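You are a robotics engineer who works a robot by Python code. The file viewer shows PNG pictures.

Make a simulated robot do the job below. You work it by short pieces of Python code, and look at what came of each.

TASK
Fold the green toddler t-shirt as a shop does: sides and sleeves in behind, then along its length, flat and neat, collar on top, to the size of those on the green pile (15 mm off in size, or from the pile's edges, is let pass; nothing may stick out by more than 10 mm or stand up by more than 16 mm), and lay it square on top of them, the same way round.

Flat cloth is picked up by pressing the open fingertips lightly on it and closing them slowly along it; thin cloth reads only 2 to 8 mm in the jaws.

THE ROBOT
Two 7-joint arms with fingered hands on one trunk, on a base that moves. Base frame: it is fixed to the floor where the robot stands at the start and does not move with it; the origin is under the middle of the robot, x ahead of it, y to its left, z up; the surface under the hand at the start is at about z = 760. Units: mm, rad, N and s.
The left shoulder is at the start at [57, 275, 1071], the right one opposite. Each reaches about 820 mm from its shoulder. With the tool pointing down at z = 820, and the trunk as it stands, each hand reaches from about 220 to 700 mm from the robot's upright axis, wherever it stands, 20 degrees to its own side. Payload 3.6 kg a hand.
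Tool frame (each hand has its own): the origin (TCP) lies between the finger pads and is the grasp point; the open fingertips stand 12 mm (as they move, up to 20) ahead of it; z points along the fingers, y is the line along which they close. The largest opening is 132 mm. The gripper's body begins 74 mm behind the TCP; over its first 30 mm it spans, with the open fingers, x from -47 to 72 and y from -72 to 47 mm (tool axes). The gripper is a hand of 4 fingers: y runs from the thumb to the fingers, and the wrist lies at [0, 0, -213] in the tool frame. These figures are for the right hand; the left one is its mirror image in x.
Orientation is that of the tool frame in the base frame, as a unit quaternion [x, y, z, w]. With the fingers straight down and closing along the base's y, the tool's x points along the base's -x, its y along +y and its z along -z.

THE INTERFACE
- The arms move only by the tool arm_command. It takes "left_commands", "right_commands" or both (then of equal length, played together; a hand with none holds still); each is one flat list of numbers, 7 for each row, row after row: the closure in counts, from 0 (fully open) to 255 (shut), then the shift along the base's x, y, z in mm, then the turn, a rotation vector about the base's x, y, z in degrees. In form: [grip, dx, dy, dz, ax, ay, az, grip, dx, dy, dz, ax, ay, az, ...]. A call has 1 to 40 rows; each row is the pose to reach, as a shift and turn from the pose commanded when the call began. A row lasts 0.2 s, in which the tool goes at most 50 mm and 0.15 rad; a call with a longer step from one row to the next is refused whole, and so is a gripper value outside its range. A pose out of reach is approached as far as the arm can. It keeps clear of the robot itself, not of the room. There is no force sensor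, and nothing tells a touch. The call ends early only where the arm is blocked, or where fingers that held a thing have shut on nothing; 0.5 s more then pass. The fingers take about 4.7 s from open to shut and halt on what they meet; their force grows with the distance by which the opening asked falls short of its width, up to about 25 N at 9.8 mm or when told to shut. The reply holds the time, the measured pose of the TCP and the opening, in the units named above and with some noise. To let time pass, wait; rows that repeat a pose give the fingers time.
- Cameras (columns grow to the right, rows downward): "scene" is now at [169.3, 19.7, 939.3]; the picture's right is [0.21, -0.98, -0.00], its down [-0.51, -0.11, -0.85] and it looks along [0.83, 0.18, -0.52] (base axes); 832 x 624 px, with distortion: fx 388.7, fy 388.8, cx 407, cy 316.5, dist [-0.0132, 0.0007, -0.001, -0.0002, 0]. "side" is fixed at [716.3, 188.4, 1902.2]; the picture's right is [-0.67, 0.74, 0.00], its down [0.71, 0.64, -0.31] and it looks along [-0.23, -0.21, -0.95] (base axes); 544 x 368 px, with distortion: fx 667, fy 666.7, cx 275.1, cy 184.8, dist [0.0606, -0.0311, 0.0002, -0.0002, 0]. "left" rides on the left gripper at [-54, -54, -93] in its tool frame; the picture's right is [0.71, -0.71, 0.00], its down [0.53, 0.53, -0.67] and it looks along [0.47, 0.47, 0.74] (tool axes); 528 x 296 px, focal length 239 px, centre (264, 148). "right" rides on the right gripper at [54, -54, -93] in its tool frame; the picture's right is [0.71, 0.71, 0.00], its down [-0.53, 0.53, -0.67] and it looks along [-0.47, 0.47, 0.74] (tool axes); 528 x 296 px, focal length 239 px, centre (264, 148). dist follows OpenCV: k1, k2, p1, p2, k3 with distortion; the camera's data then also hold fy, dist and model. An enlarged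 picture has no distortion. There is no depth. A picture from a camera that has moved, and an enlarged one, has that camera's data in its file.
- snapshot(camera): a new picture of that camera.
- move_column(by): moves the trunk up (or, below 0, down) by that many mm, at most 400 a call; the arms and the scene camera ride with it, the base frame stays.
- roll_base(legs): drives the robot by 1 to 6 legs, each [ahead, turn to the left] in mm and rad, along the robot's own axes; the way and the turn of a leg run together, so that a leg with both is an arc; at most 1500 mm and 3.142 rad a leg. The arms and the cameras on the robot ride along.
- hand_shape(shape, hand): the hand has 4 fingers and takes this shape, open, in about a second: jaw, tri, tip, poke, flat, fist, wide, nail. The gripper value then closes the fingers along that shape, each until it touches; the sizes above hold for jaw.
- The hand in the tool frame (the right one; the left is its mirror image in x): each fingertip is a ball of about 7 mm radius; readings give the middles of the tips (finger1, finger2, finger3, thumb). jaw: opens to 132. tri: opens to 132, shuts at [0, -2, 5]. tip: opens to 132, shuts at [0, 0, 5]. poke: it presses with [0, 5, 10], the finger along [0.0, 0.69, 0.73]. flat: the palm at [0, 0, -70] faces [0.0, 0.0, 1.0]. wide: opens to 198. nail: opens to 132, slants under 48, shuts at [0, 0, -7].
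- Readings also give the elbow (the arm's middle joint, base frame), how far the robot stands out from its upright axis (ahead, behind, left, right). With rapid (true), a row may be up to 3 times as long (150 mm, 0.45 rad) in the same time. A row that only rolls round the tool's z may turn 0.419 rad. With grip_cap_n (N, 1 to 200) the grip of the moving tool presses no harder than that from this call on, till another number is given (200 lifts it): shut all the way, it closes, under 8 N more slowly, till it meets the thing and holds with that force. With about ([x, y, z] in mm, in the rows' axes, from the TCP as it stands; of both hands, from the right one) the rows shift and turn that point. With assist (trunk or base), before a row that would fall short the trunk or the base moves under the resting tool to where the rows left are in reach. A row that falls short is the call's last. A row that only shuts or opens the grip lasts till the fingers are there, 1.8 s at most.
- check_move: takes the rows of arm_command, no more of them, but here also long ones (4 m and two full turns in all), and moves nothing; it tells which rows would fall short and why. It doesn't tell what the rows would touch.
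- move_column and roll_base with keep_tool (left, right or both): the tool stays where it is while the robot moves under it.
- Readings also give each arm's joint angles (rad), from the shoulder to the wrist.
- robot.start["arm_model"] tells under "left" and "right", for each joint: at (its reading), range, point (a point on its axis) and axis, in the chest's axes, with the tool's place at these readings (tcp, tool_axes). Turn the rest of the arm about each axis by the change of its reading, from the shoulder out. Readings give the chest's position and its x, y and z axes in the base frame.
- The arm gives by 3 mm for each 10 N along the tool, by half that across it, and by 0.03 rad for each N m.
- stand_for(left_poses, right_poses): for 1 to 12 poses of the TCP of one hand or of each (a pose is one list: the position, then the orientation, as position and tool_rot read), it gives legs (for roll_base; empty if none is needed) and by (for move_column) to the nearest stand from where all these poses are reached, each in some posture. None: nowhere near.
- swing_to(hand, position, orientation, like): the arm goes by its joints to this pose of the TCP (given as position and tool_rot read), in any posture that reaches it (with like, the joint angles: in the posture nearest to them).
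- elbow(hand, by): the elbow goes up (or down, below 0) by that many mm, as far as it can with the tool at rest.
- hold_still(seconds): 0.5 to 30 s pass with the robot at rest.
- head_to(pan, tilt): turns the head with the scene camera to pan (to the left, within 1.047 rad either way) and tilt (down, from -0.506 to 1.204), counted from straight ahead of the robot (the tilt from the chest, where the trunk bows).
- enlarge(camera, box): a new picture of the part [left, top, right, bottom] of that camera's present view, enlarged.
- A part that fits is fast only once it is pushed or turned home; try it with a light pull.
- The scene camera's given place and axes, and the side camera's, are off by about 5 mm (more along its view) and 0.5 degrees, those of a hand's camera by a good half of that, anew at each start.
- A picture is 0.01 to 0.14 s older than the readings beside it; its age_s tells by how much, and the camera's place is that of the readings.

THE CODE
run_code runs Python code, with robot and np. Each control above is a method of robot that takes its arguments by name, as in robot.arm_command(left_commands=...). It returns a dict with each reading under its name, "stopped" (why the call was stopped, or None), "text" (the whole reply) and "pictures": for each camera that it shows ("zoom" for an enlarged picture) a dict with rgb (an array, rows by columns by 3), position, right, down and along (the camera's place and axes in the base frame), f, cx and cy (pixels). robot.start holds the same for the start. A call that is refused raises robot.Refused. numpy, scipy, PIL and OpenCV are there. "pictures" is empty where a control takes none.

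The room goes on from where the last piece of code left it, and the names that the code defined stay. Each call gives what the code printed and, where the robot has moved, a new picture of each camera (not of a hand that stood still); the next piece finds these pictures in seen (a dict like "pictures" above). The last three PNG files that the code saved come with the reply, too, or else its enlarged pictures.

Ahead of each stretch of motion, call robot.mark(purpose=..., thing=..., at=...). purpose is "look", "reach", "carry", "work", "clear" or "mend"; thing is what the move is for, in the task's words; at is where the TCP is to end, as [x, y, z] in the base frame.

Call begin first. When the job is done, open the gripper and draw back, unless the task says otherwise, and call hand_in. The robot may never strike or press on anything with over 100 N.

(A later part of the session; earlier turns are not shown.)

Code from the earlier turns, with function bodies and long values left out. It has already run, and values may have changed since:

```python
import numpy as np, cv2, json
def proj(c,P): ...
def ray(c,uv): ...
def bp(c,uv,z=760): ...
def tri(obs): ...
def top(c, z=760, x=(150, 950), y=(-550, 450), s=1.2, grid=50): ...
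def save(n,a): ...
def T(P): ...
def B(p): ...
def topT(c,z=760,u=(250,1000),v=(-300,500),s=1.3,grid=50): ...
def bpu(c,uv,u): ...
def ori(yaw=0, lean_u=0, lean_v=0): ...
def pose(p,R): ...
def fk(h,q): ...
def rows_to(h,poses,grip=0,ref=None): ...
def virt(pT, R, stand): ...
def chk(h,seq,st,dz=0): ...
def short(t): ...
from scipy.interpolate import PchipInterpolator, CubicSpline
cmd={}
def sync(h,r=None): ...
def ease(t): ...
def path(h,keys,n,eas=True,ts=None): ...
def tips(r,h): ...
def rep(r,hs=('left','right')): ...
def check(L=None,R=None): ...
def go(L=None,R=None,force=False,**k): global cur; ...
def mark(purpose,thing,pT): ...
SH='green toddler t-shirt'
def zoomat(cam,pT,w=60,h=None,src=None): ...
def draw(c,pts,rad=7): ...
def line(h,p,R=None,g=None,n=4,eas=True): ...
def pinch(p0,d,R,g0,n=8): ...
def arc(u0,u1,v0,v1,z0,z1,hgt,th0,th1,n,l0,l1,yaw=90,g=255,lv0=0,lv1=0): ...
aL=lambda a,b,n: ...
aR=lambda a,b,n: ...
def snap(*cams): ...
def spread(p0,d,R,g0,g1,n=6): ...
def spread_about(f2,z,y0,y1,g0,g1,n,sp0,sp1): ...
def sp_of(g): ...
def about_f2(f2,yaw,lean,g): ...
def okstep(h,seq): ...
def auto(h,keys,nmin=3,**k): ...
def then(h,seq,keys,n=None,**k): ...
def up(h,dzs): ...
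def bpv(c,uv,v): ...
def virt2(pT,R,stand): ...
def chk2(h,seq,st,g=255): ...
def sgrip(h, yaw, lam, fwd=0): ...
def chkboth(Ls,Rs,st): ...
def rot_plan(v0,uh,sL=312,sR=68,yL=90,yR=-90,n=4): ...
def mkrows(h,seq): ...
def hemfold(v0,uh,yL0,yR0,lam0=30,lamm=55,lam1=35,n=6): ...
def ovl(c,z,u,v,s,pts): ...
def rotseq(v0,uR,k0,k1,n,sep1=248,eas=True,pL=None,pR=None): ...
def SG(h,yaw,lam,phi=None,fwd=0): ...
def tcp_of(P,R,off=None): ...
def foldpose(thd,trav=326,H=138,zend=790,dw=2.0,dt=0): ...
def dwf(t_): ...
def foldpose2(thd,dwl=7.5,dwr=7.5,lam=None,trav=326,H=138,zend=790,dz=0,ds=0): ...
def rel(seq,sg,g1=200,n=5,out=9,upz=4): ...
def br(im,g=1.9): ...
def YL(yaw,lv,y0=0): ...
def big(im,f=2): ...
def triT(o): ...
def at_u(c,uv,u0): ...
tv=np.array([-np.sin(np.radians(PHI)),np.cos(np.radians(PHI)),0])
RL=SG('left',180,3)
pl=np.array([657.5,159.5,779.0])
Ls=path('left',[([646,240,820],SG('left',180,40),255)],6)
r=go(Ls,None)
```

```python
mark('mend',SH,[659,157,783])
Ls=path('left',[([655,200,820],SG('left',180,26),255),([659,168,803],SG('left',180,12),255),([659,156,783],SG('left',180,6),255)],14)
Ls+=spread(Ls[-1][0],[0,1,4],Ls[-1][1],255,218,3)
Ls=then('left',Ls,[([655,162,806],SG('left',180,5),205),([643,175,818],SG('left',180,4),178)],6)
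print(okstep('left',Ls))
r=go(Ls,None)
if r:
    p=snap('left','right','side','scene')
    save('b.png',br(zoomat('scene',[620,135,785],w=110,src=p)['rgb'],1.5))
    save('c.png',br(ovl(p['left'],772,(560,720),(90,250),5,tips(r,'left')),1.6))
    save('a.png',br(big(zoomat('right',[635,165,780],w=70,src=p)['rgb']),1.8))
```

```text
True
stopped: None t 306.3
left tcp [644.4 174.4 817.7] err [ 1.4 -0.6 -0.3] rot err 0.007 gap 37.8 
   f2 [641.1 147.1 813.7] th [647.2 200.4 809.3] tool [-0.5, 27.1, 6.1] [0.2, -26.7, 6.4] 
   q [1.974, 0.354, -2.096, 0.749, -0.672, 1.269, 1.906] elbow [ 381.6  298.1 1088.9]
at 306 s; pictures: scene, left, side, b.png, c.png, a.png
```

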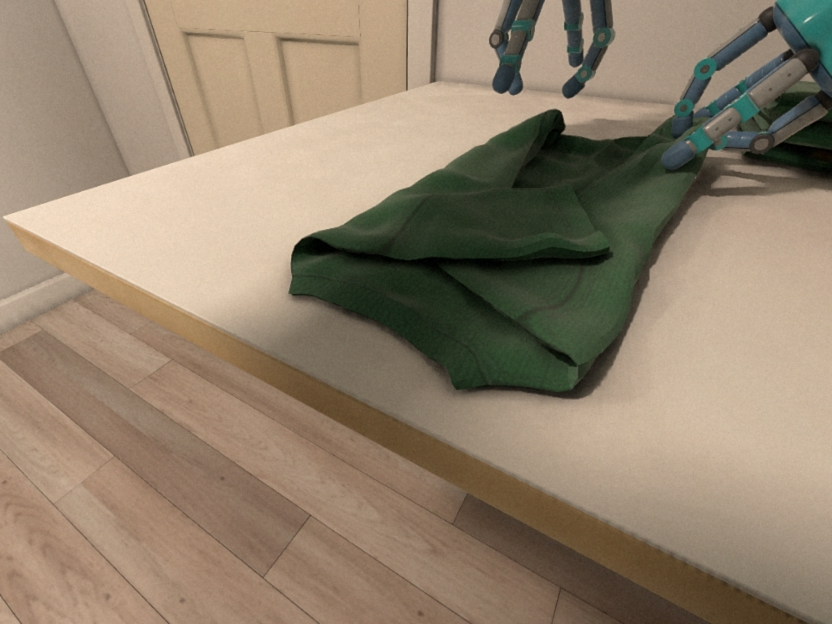

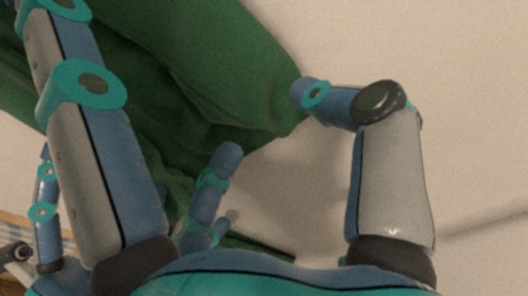

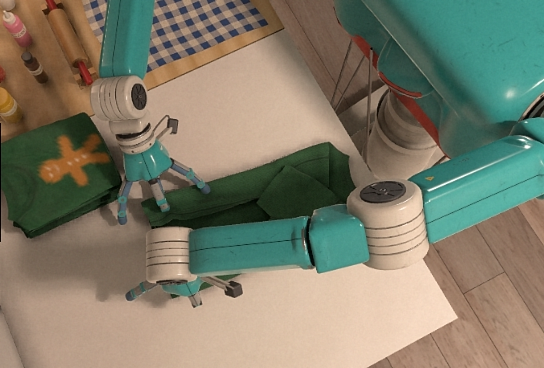

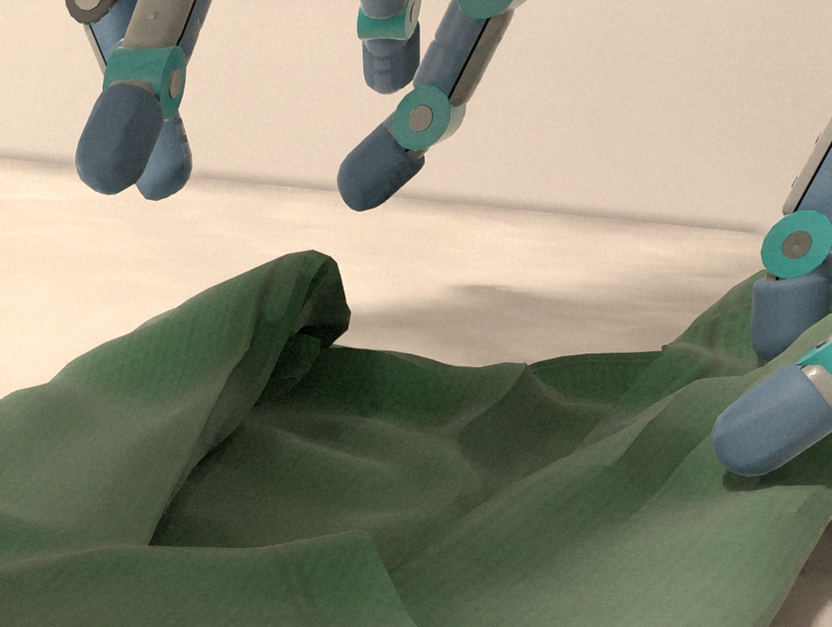

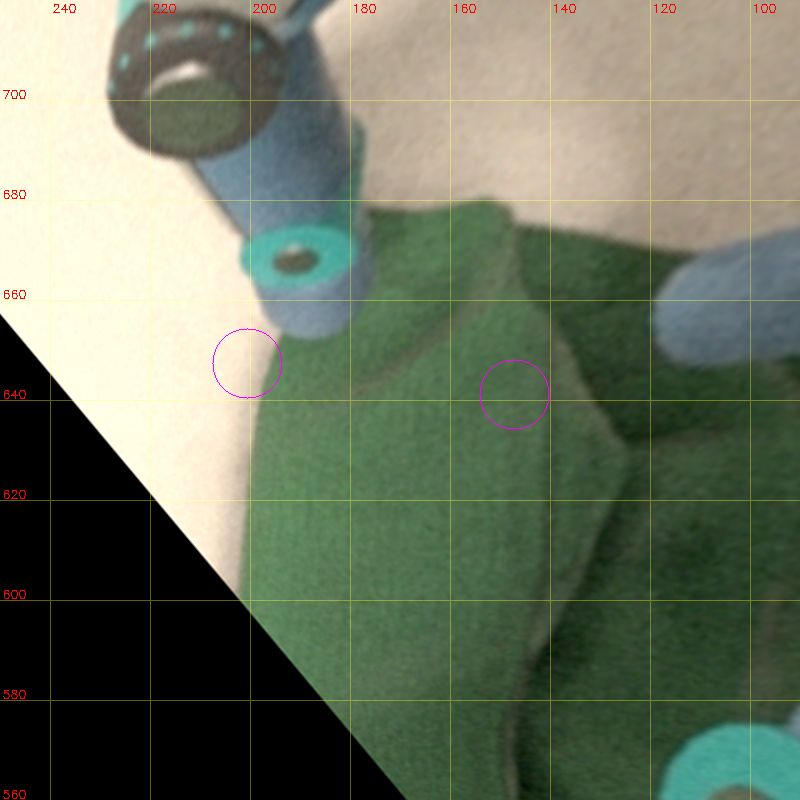

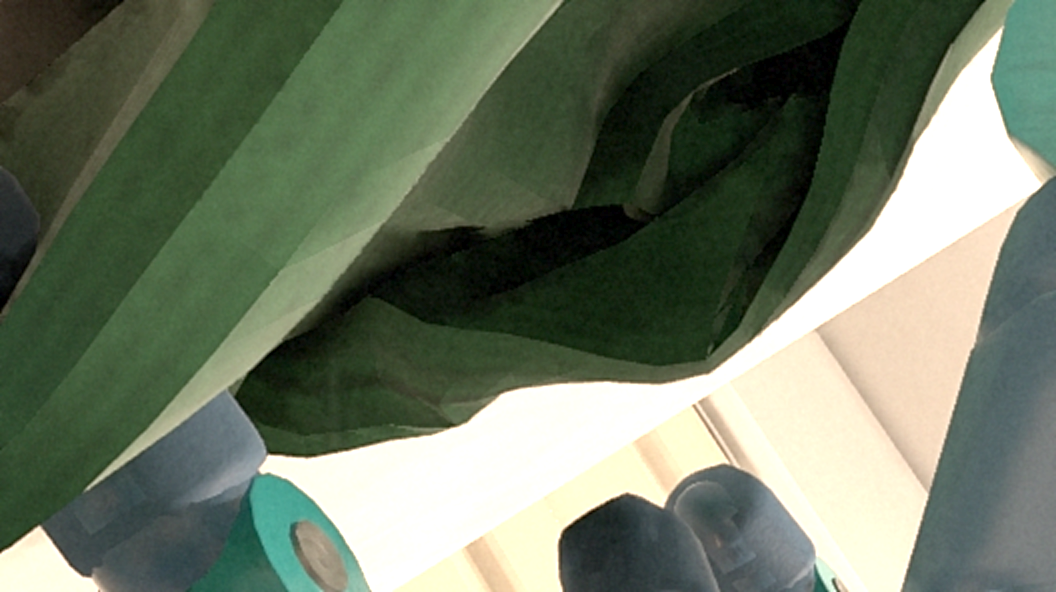

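```python
RL=SG('left',180,2.5)
pl=np.array([637,178.5,775.4])
mark('reach',SH,pl-15*tv)
Ls=path('left',[(pl+[1,0,18],RL,171),(pl,RL,171)],7,ts=[0.55,1])
Ls+=[(pl-tv*min(15,15*i/13),RL,min(255,171+84*i/14)) for i in range(1,17)]
r=go(Ls,None)
if r:
    print(tips(r,'left'))
    p=snap('right','scene')
    save('a.png',br(big(robot.enlarge(camera='left',box=[150,30,400,200])['pictures']['zoom']['rgb']),1.6))
    save('b.png',br(zoomat('scene',[620,135,785],w=110,src=p)['rgb'],1.5))
    save('c.png',br(big(zoomat('right',[635,165,780],w=70,src=p)['rgb']),1.8))
```

```text
stopped: None t 311.6
left tcp [636.4 163.6 775.1] err [ 1.   0.  -0.3] rot err 0.008 gap 10.9 
   f2 [636.6 157.6 773.3] th [637.8 172.1 771.1] tool [0.8, 5.9, 2.1] [0.5, -8.8, 3.6] 
   q [1.934, 0.316, -2.119, 0.791, -0.707, 1.189, 1.957] elbow [ 384.3  290.7 1072. ]
[[558.  171.1 772.1]
 [636.6 157.6 773.3]
 [712.6 156.  770.4]
 [637.8 172.1 771.1]]
at 312 s; pictures: scene, left, side, a.png, b.png, c.png
```

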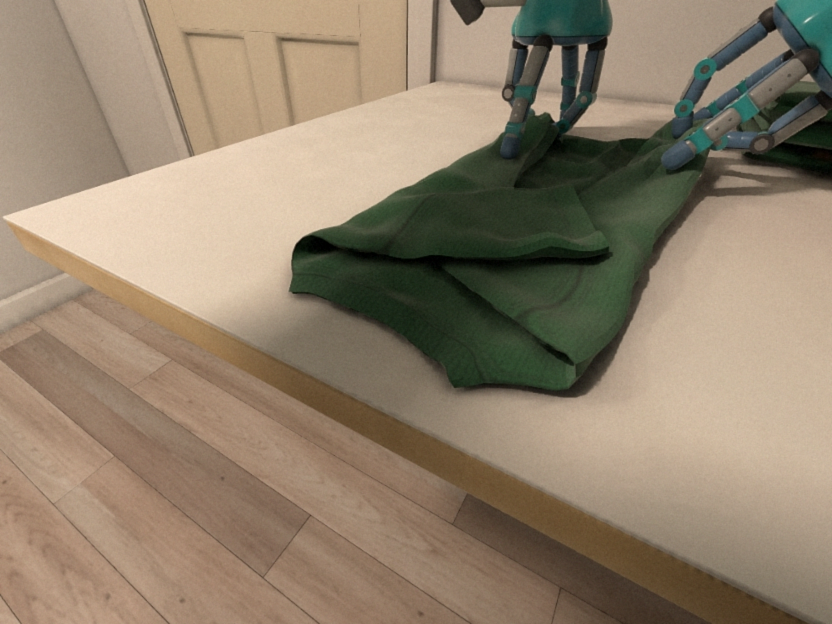

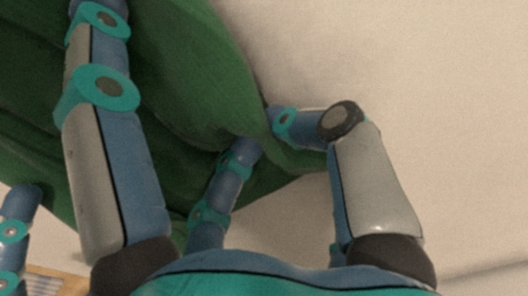

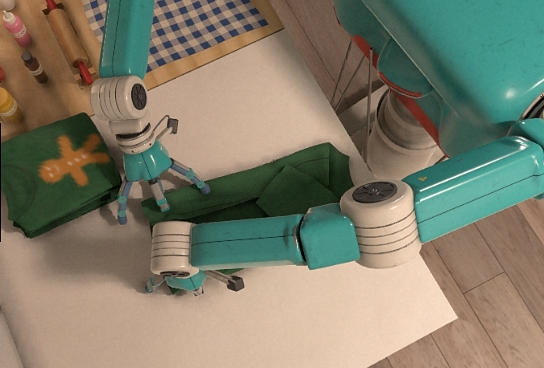

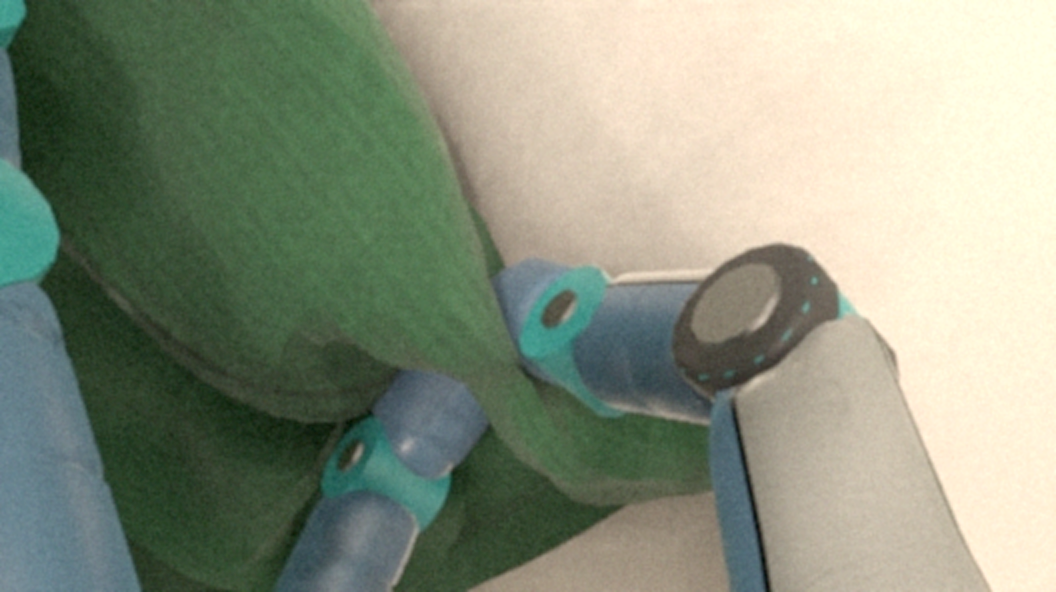

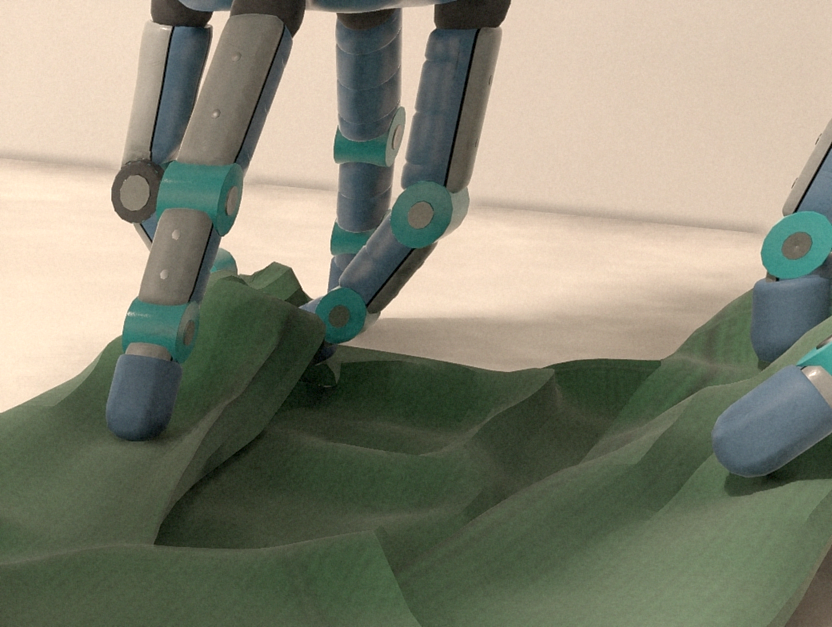

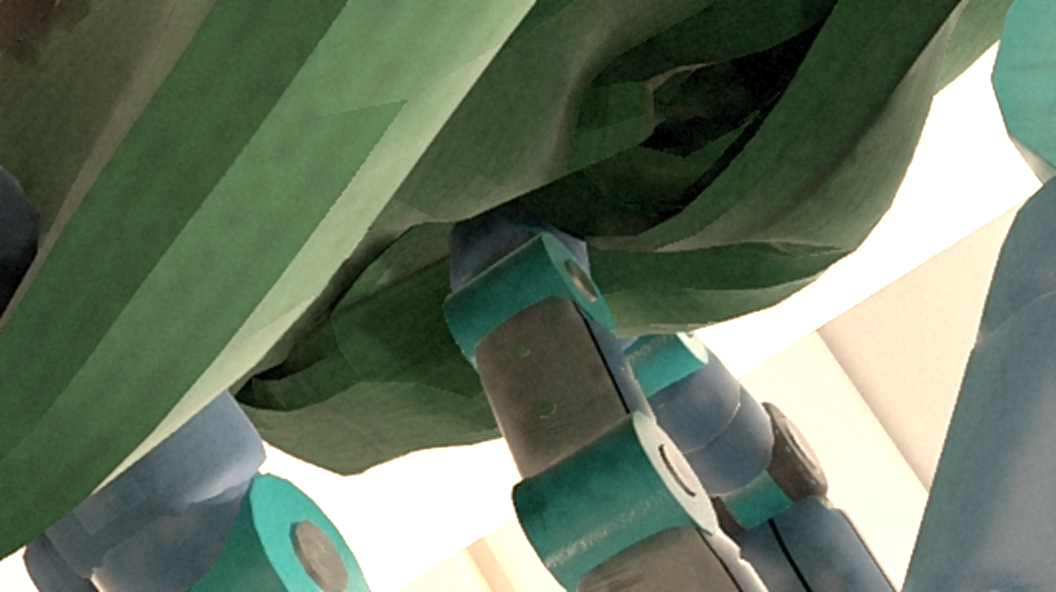

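```python
mark('work',SH,[634,187,812])
p0=cmd['left'][0]
Ls=path('left',[(p0+[0,2,11],SG('left',180,9),255),([633,187,813],SG('left',170,40),255)],11,ts=[0.3,1])
Rs=path('right',[([622,45,813],SG('right',10,40),255)],11)
r=go(Ls,Rs)
if r:
    p=snap('left','right','side','scene')
    zd=zoomat('side',[480,130,770],w=150,src=p)
    save('a.png',br(topT(zd,768,u=(250,720),v=(-20,280),s=2.2,grid=20),1.5))
    save('b.png',br(zoomat('scene',[620,120,795],w=130,src=p)['rgb'],1.5))
    save('c.png',br(big(zoomat('side',[625,115,800],w=65,src=p)['rgb']),1.6))
```

```text
stopped: None t 314.5
left tcp [634.7 186.7 812.4] err [ 1.7 -0.3 -0.6] rot err 0.007 gap 10.9 
   f2 [633.8 180.9 814.7] th [635.9 190.8 806.1] tool [0.8, 5.9, 2.1] [-0.5, -7.3, 2.1] 
   q [1.705, 0.632, -1.744, 0.834, -0.447, 1.208, 1.429] elbow [ 374.1  399.8 1037.8]
right tcp [622.3  44.9 811.8] err [ 0.3 -0.1 -1.2] rot err 0.007 gap 9.8 
   f2 [621.9  51.9 814.6] th [622.8  41.1 805.1] tool [-0.1, 7.1, 2.3] [0.3, -7.2, 2.7] 
   q [1.433, 0.752, -1.187, 1.412, 1.813, -0.929, -0.7] elbow [ 438.9 -327.5  983.1]
at 315 s; pictures: scene, right, left, side, a.png, b.png, c.png
```

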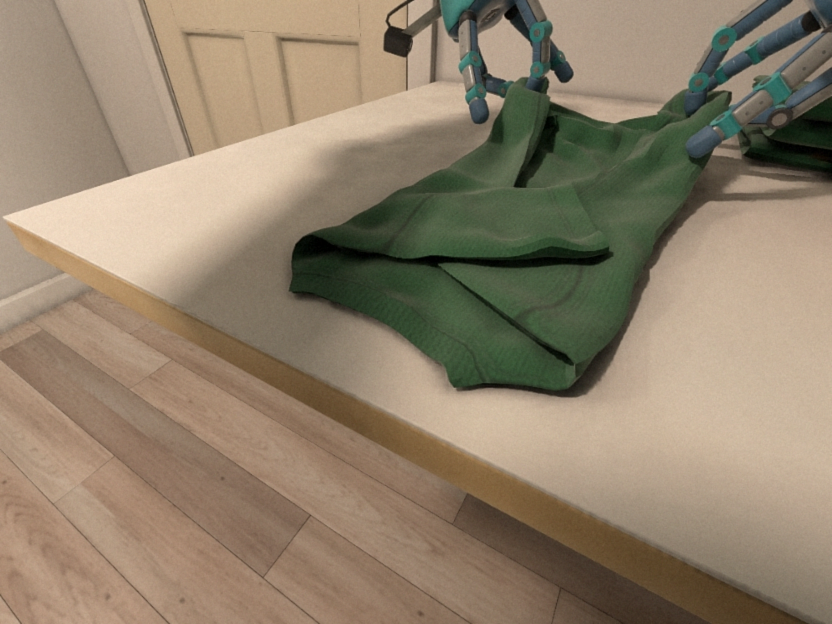

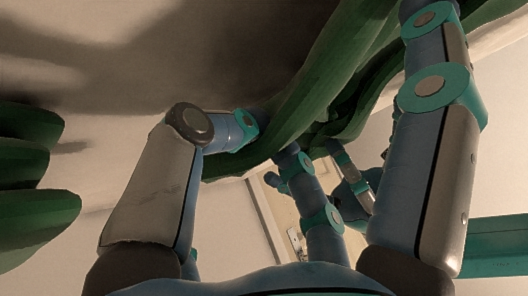

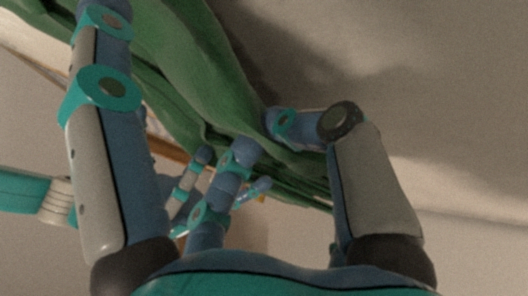

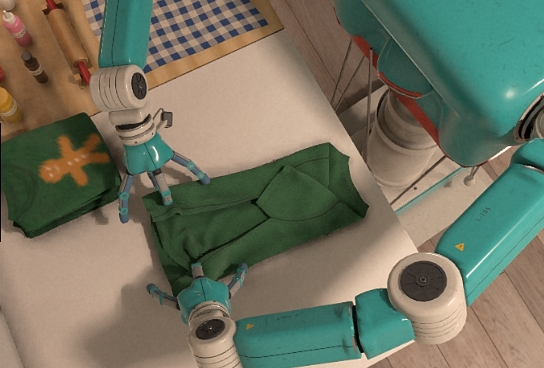

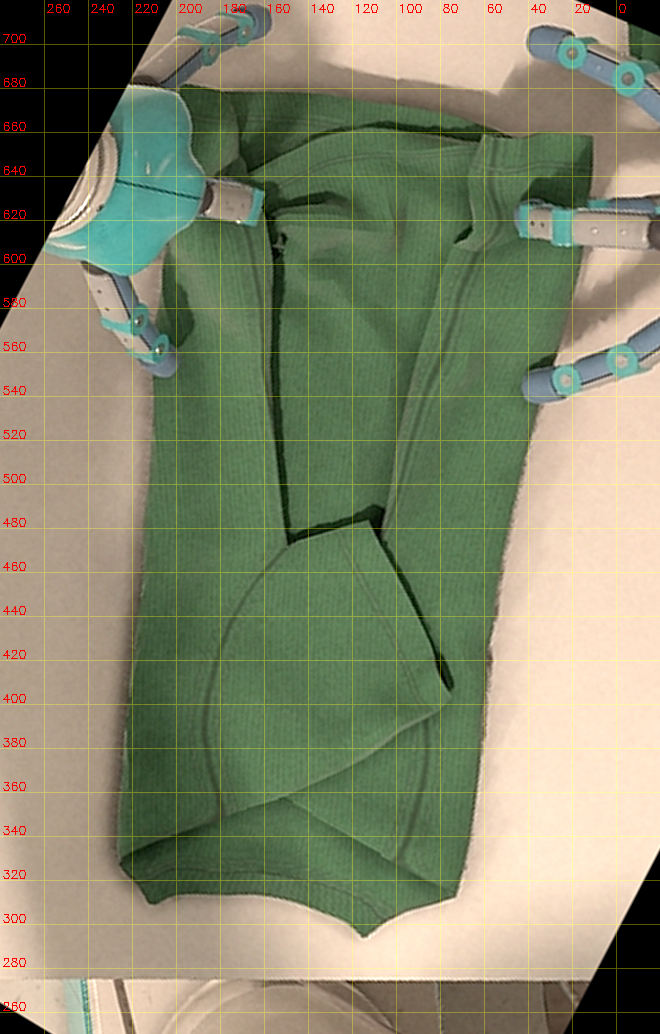

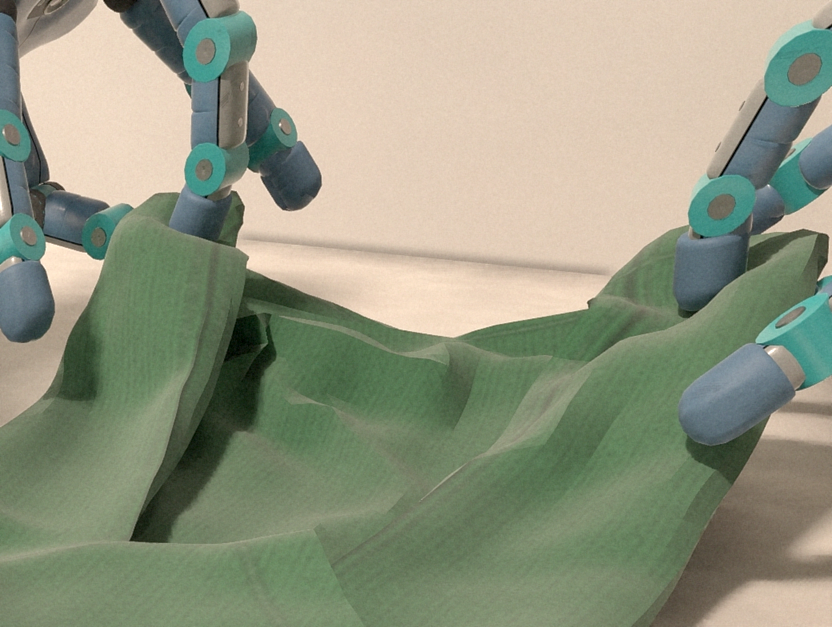

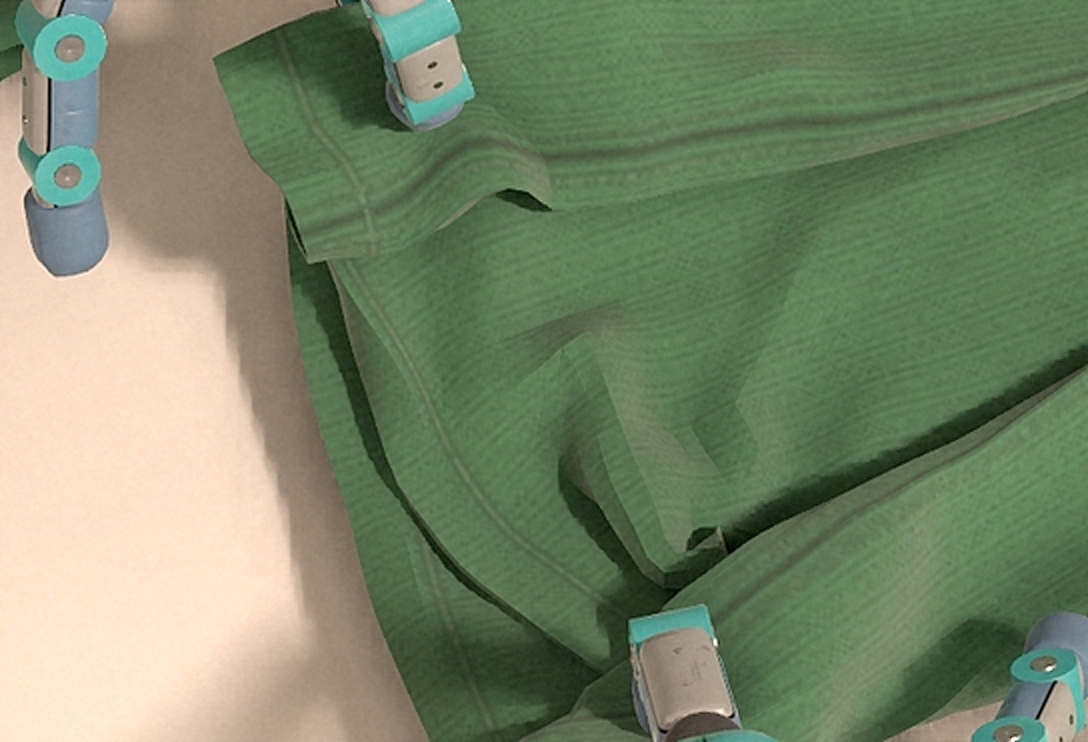

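```python
OFF=np.array([0,-0.3,2.3])
GL0_=cmd['left'][0]+T(cmd['left'][1].apply(OFF));GR0_=cmd['right'][0]+T(cmd['right'][1].apply(OFF))
GL1_=np.array([367.5,206.0,798]);GR1_=np.array([348.8,75.6,798])
TH0=18.
def fp3(thd,H=116,dz=0,dw=0,lam=None):
    th=np.radians(thd);c0=np.cos(np.radians(TH0))
    k=(c0-np.cos(th))/(c0+1)
    z0=GL0_[2]-H*np.sin(np.radians(TH0))
    z=z0+(GL1_[2]-z0)*k+H*np.sin(th)+dz
    if lam is None: lam=float(PchipInterpolator([18,40,65,90,120,150,165,180],[40,50,59,62,61,55,49,42])(thd))
    yw=float(PchipInterpolator([18,40,90,150,180],[10,36,90,152,180])(thd))
    w=dw+np.interp(thd,[18,50,150,180],[0,2.5,4.5,0])
    a=GL0_+(GL1_-GL0_)*k+tv*w;b=GR0_+(GR1_-GR0_)*k-tv*w;a[2]=z;b[2]=z
    RL=SG('left',180-yw,lam);RR=SG('right',yw,lam)
    return (tcp_of(a,RL),RL,255),(tcp_of(b,RR),RR,255)
for t_ in (18,45,90,135,165,180): print(t_,fp3(t_)[0][0],fp3(t_)[1][0])
S=[fp3(t_) for t_ in np.linspace(24,180,28)]
print(check([s[0] for s in S],[s[1] for s in S]))
n=22;k=0.45*ease(np.arange(1,n+1)/n)+0.55*np.arange(1,n+1)/n
S=[fp3(18+(135-18)*x) for x in k]
Ls=[s[0] for s in S];Rs=[s[1] for s in S]
print(okstep('left',Ls),okstep('right',Rs))
```

```text
18 [633. 187. 813.] [622.  45. 813.]
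45 [599.9 192.1 861.7] [587.4  46.2 861.7]
90 [503.8 201.  903.4] [488.1  55.3 903.4]
135 [407.8 209.2 877.6] [389.   65.  877.6]
165 [372.5 209.8 828.9] [353.1  70.9 828.9]
180 [367.7 207.8 799.5] [348.6  73.8 799.5]
every row is in reach
True True
at 315 s; pictures: scene, side
```

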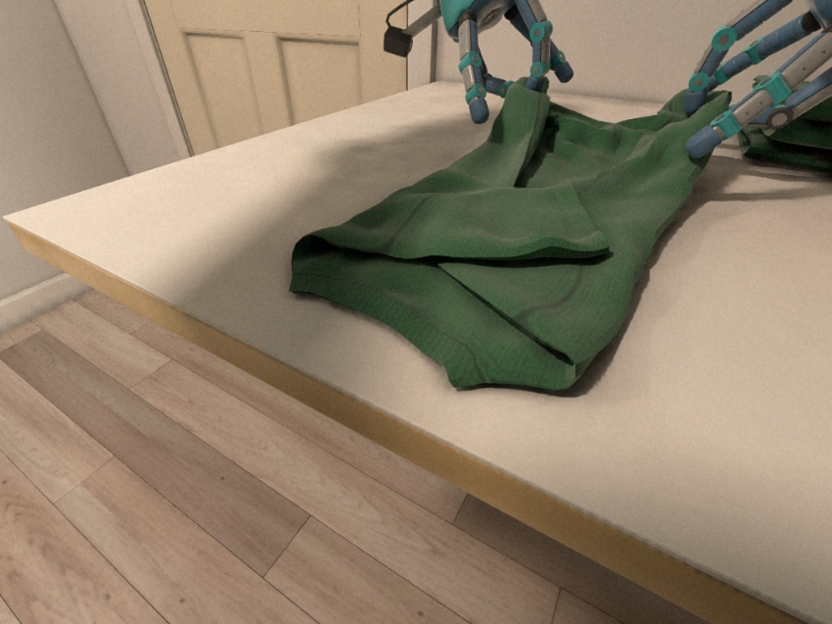

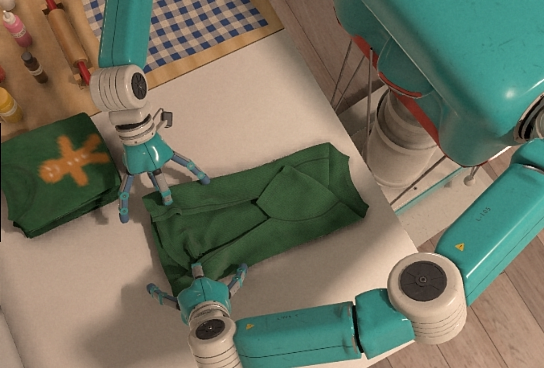

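```python
mark('work',SH,fp3(180)[0][0])
r=go(Ls,Rs)
if r:
    p=snap('left','right','side','scene')
    save('a.png',br(zoomat('scene',[400,140,830],w=260,src=p)['rgb'],1.5))
    save('b.png',br(big(zoomat('side',[420,135,820],w=90,src=p)['rgb']),1.5))
```

```text
stopped: None t 319.8
left tcp [409.2 208.6 876.7] err [ 1.4 -0.6 -0.9] rot err 0.006 gap 10.5 
   f2 [404.7 209.3 872.4] th [414.1 203.7 879.9] tool [0.8, 5.9, 2.1] [-0.5, -7.3, 2.1] 
   q [1.204, 1.346, -1.089, 2.042, -0.646, 0.901, -0.461] elbow [ 217.1  585.8 1013.9]
right tcp [389.   65.2 877.3] err [ 0.   0.3 -0.3] rot err 0.004 gap 9.8 
   f2 [384.7  64.9 873. ] th [394.6  69.6 880.2] tool [-0.3, 5.9, 1.6] [0.3, -7.2, 2.7] 
   q [1.253, 0.967, -1.077, 2.424, 1.025, -0.714, -1.868] elbow [ 406.  -402.6  965. ]
at 320 s; pictures: scene, right, left, side, a.png, b.png
```

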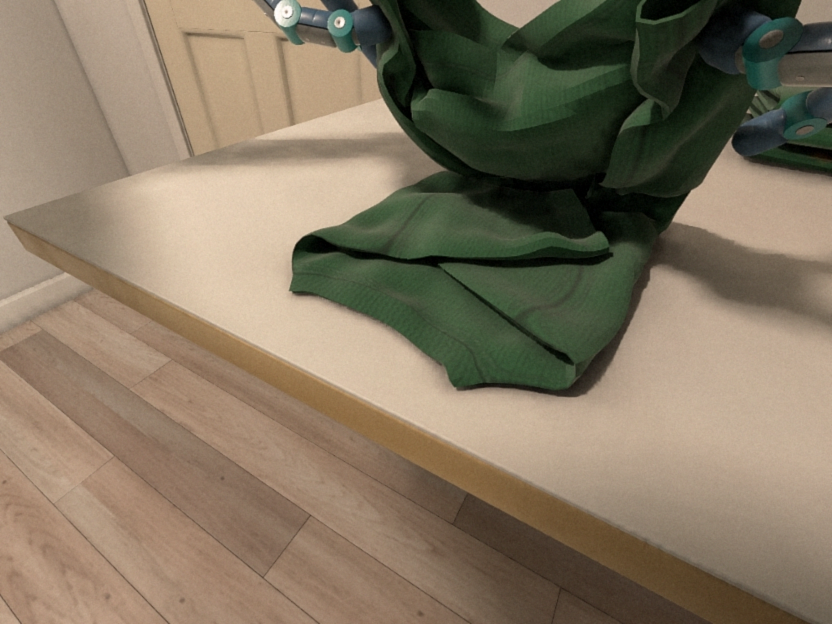

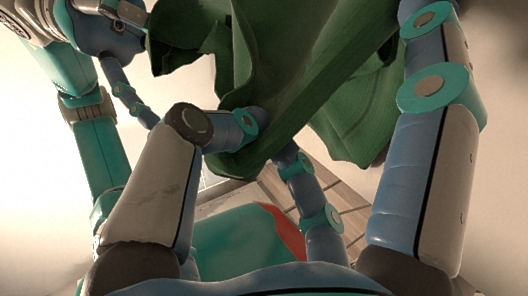

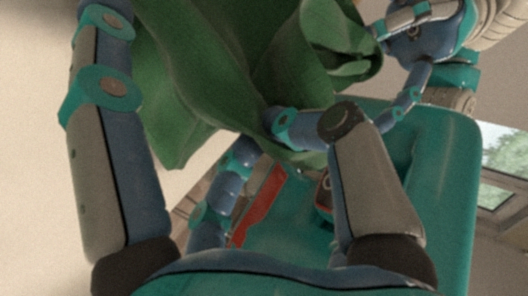

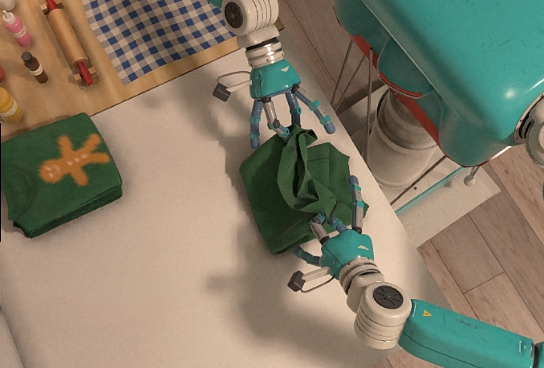

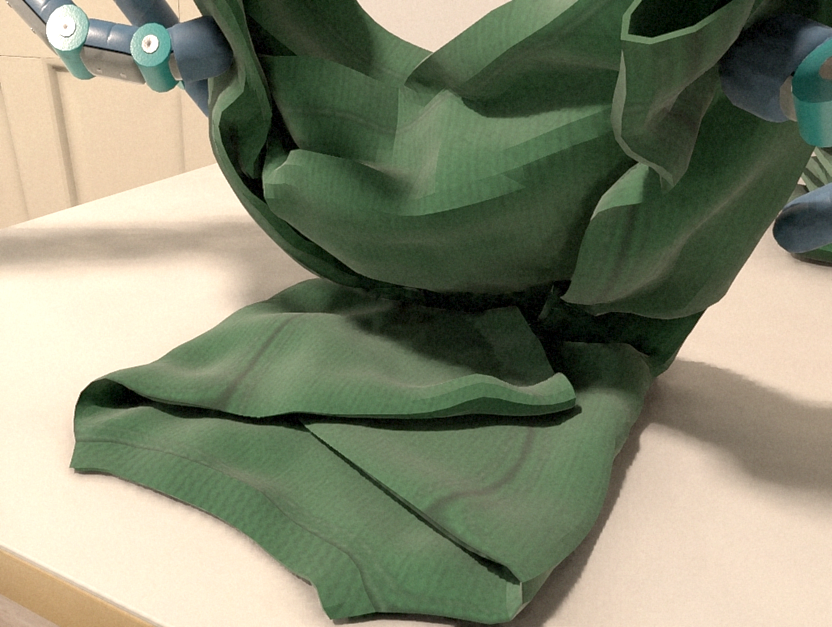

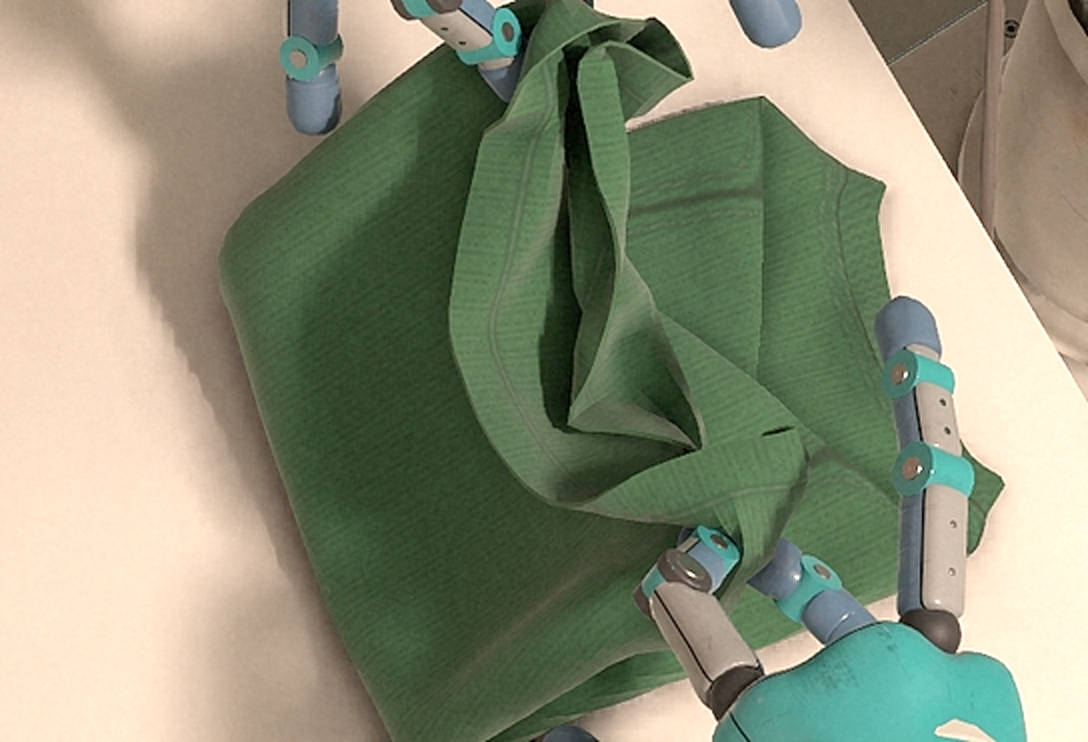

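```python
n=8;k=0.45*ease(np.arange(1,n+1)/n)+0.55*np.arange(1,n+1)/n
S=[fp3(135+(163-135)*x,dz=14*x,dw=9*min(1,1.6*x)) for x in k]
Ls=[s[0] for s in S];Rs=[s[1] for s in S]
print(okstep('left',Ls),okstep('right',Rs))
r=go(Ls,Rs)
if r:
    p=snap('left','right','side','scene')
    save('a.png',br(zoomat('scene',[380,140,820],w=280,src=p)['rgb'],1.5))
    save('b.png',br(big(zoomat('side',[400,135,810],w=90,src=p)['rgb']),1.5))
```

```text
True True
stopped: None t 324.7
left tcp [376.  218.8 846.1] err [ 1.2 -0.2 -0.6] rot err 0.003 gap 10.5 
   f2 [375.2 220.4 841. ] th [377.8 212.5 850. ] tool [-0.4, 5.0, 2.1] [-0.5, -7.3, 2.1] 
   q [1.162, 1.403, -1.082, 2.189, -0.871, 0.88, -0.77] elbow [ 199.8  594.5 1018.9]
right tcp [354.   61.7 846.3] err [ 0.5  0.2 -0.4] rot err 0.007 gap 9.8 
   f2 [351.9  59.5 841. ] th [356.8  68.  849.8] tool [-0.3, 5.9, 1.6] [0.3, -7.2, 2.7] 
   q [1.395, 0.915, -1.248, 2.494, 0.941, -0.836, -2.157] elbow [ 421.7 -375.4  990.9]
at 325 s; pictures: scene, right, left, side, a.png, b.png
```

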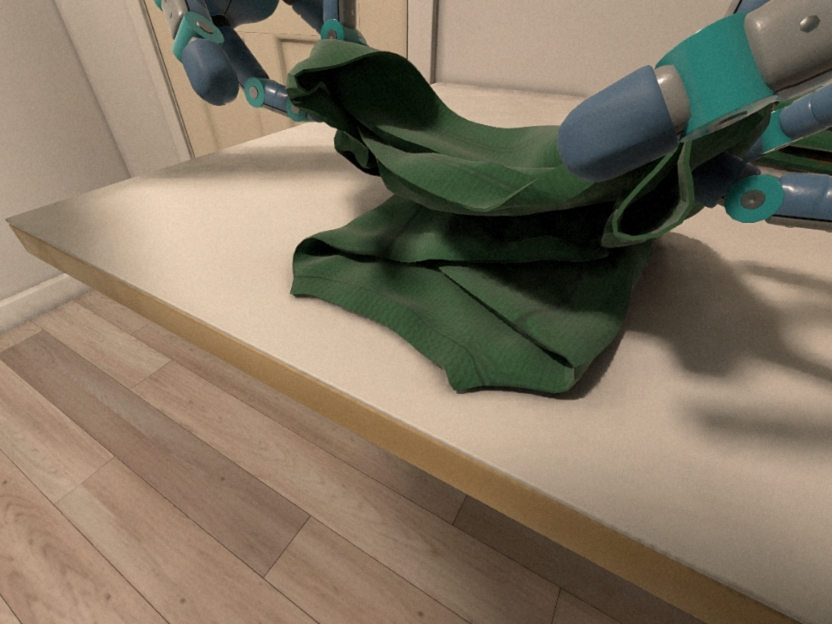

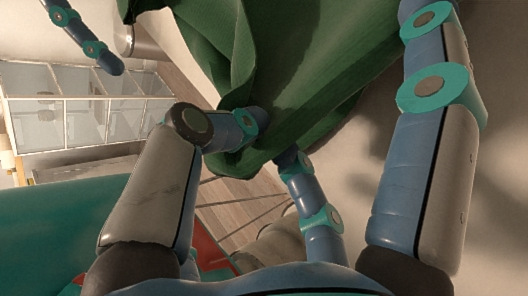

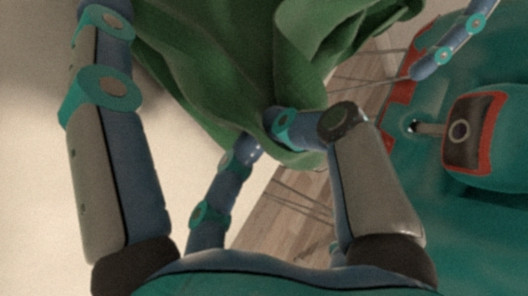

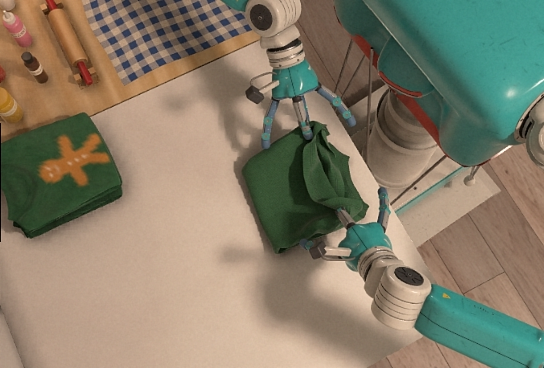

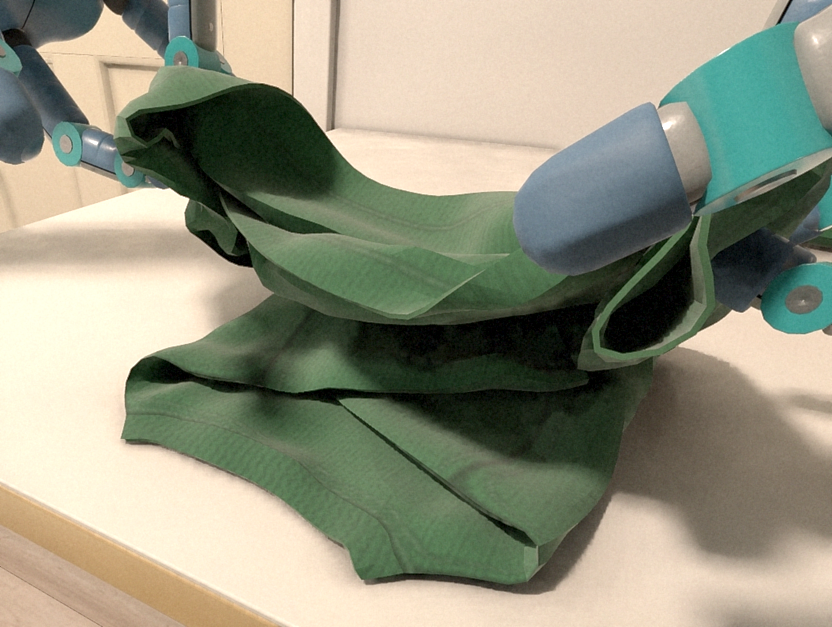

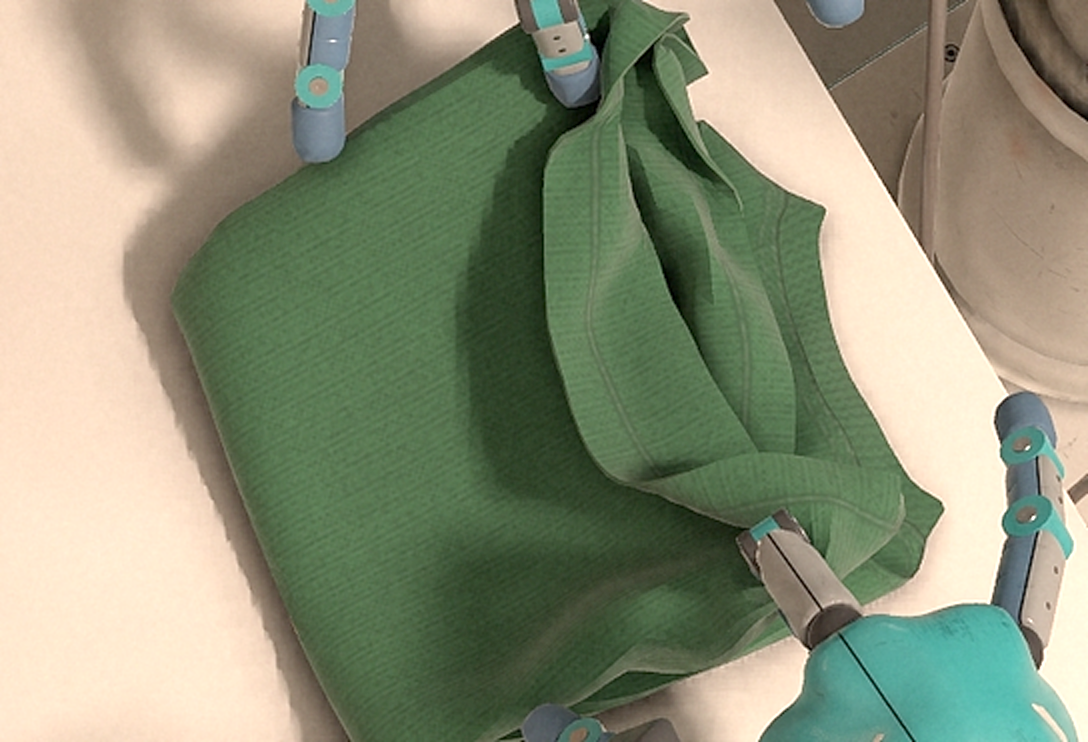

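```python
mark('mend',SH,fp3(30)[0][0])
n=25;k=0.45*ease(np.arange(1,n+1)/n)+0.55*np.arange(1,n+1)/n
S=[]
for x in k:
    t_=163-(163-28)*x
    S.append(fp3(t_,dz=np.interp(t_,[28,135,163],[0,0,14]),dw=np.interp(t_,[28,60,163],[10,11,9])))
Ls=[s[0] for s in S];Rs=[s[1] for s in S]
print(okstep('left',Ls),okstep('right',Rs))
r=go(Ls,Rs)
if r:
    p=snap('left','right','side','scene')
    save('a.png',br(zoomat('scene',[590,120,810],w=150,src=p)['rgb'],1.5))
    save('b.png',br(big(zoomat('side',[580,120,810],w=85,src=p)['rgb']),1.5))
```

```text
True True
stopped: None t 330.5
left tcp [626.5 198.2 831.3] err [ 1.7 -0.4 -1. ] rot err 0.005 gap 10.1 
   f2 [623.8 193.8 833. ] th [628.7 200.8 825.8] tool [-0.4, 5.0, 2.1] [-0.4, -6.1, 1.9] 
   q [1.677, 0.71, -1.655, 0.894, -0.449, 1.236, 1.222] elbow [ 366.2  423.5 1036.9]
right tcp [611.5  35.6 831.1] err [ 0.3  0.5 -1.2] rot err 0.003 gap 9.8 
   f2 [610.1  40.9 833.9] th [613.6  32.5 824.4] tool [-0.3, 5.9, 1.6] [0.3, -7.2, 2.7] 
   q [1.407, 0.834, -1.155, 1.518, 1.852, -0.869, -0.915] elbow [ 431.4 -352.7  984.1]
at 331 s; pictures: scene, right, left, side, a.png, b.png
```

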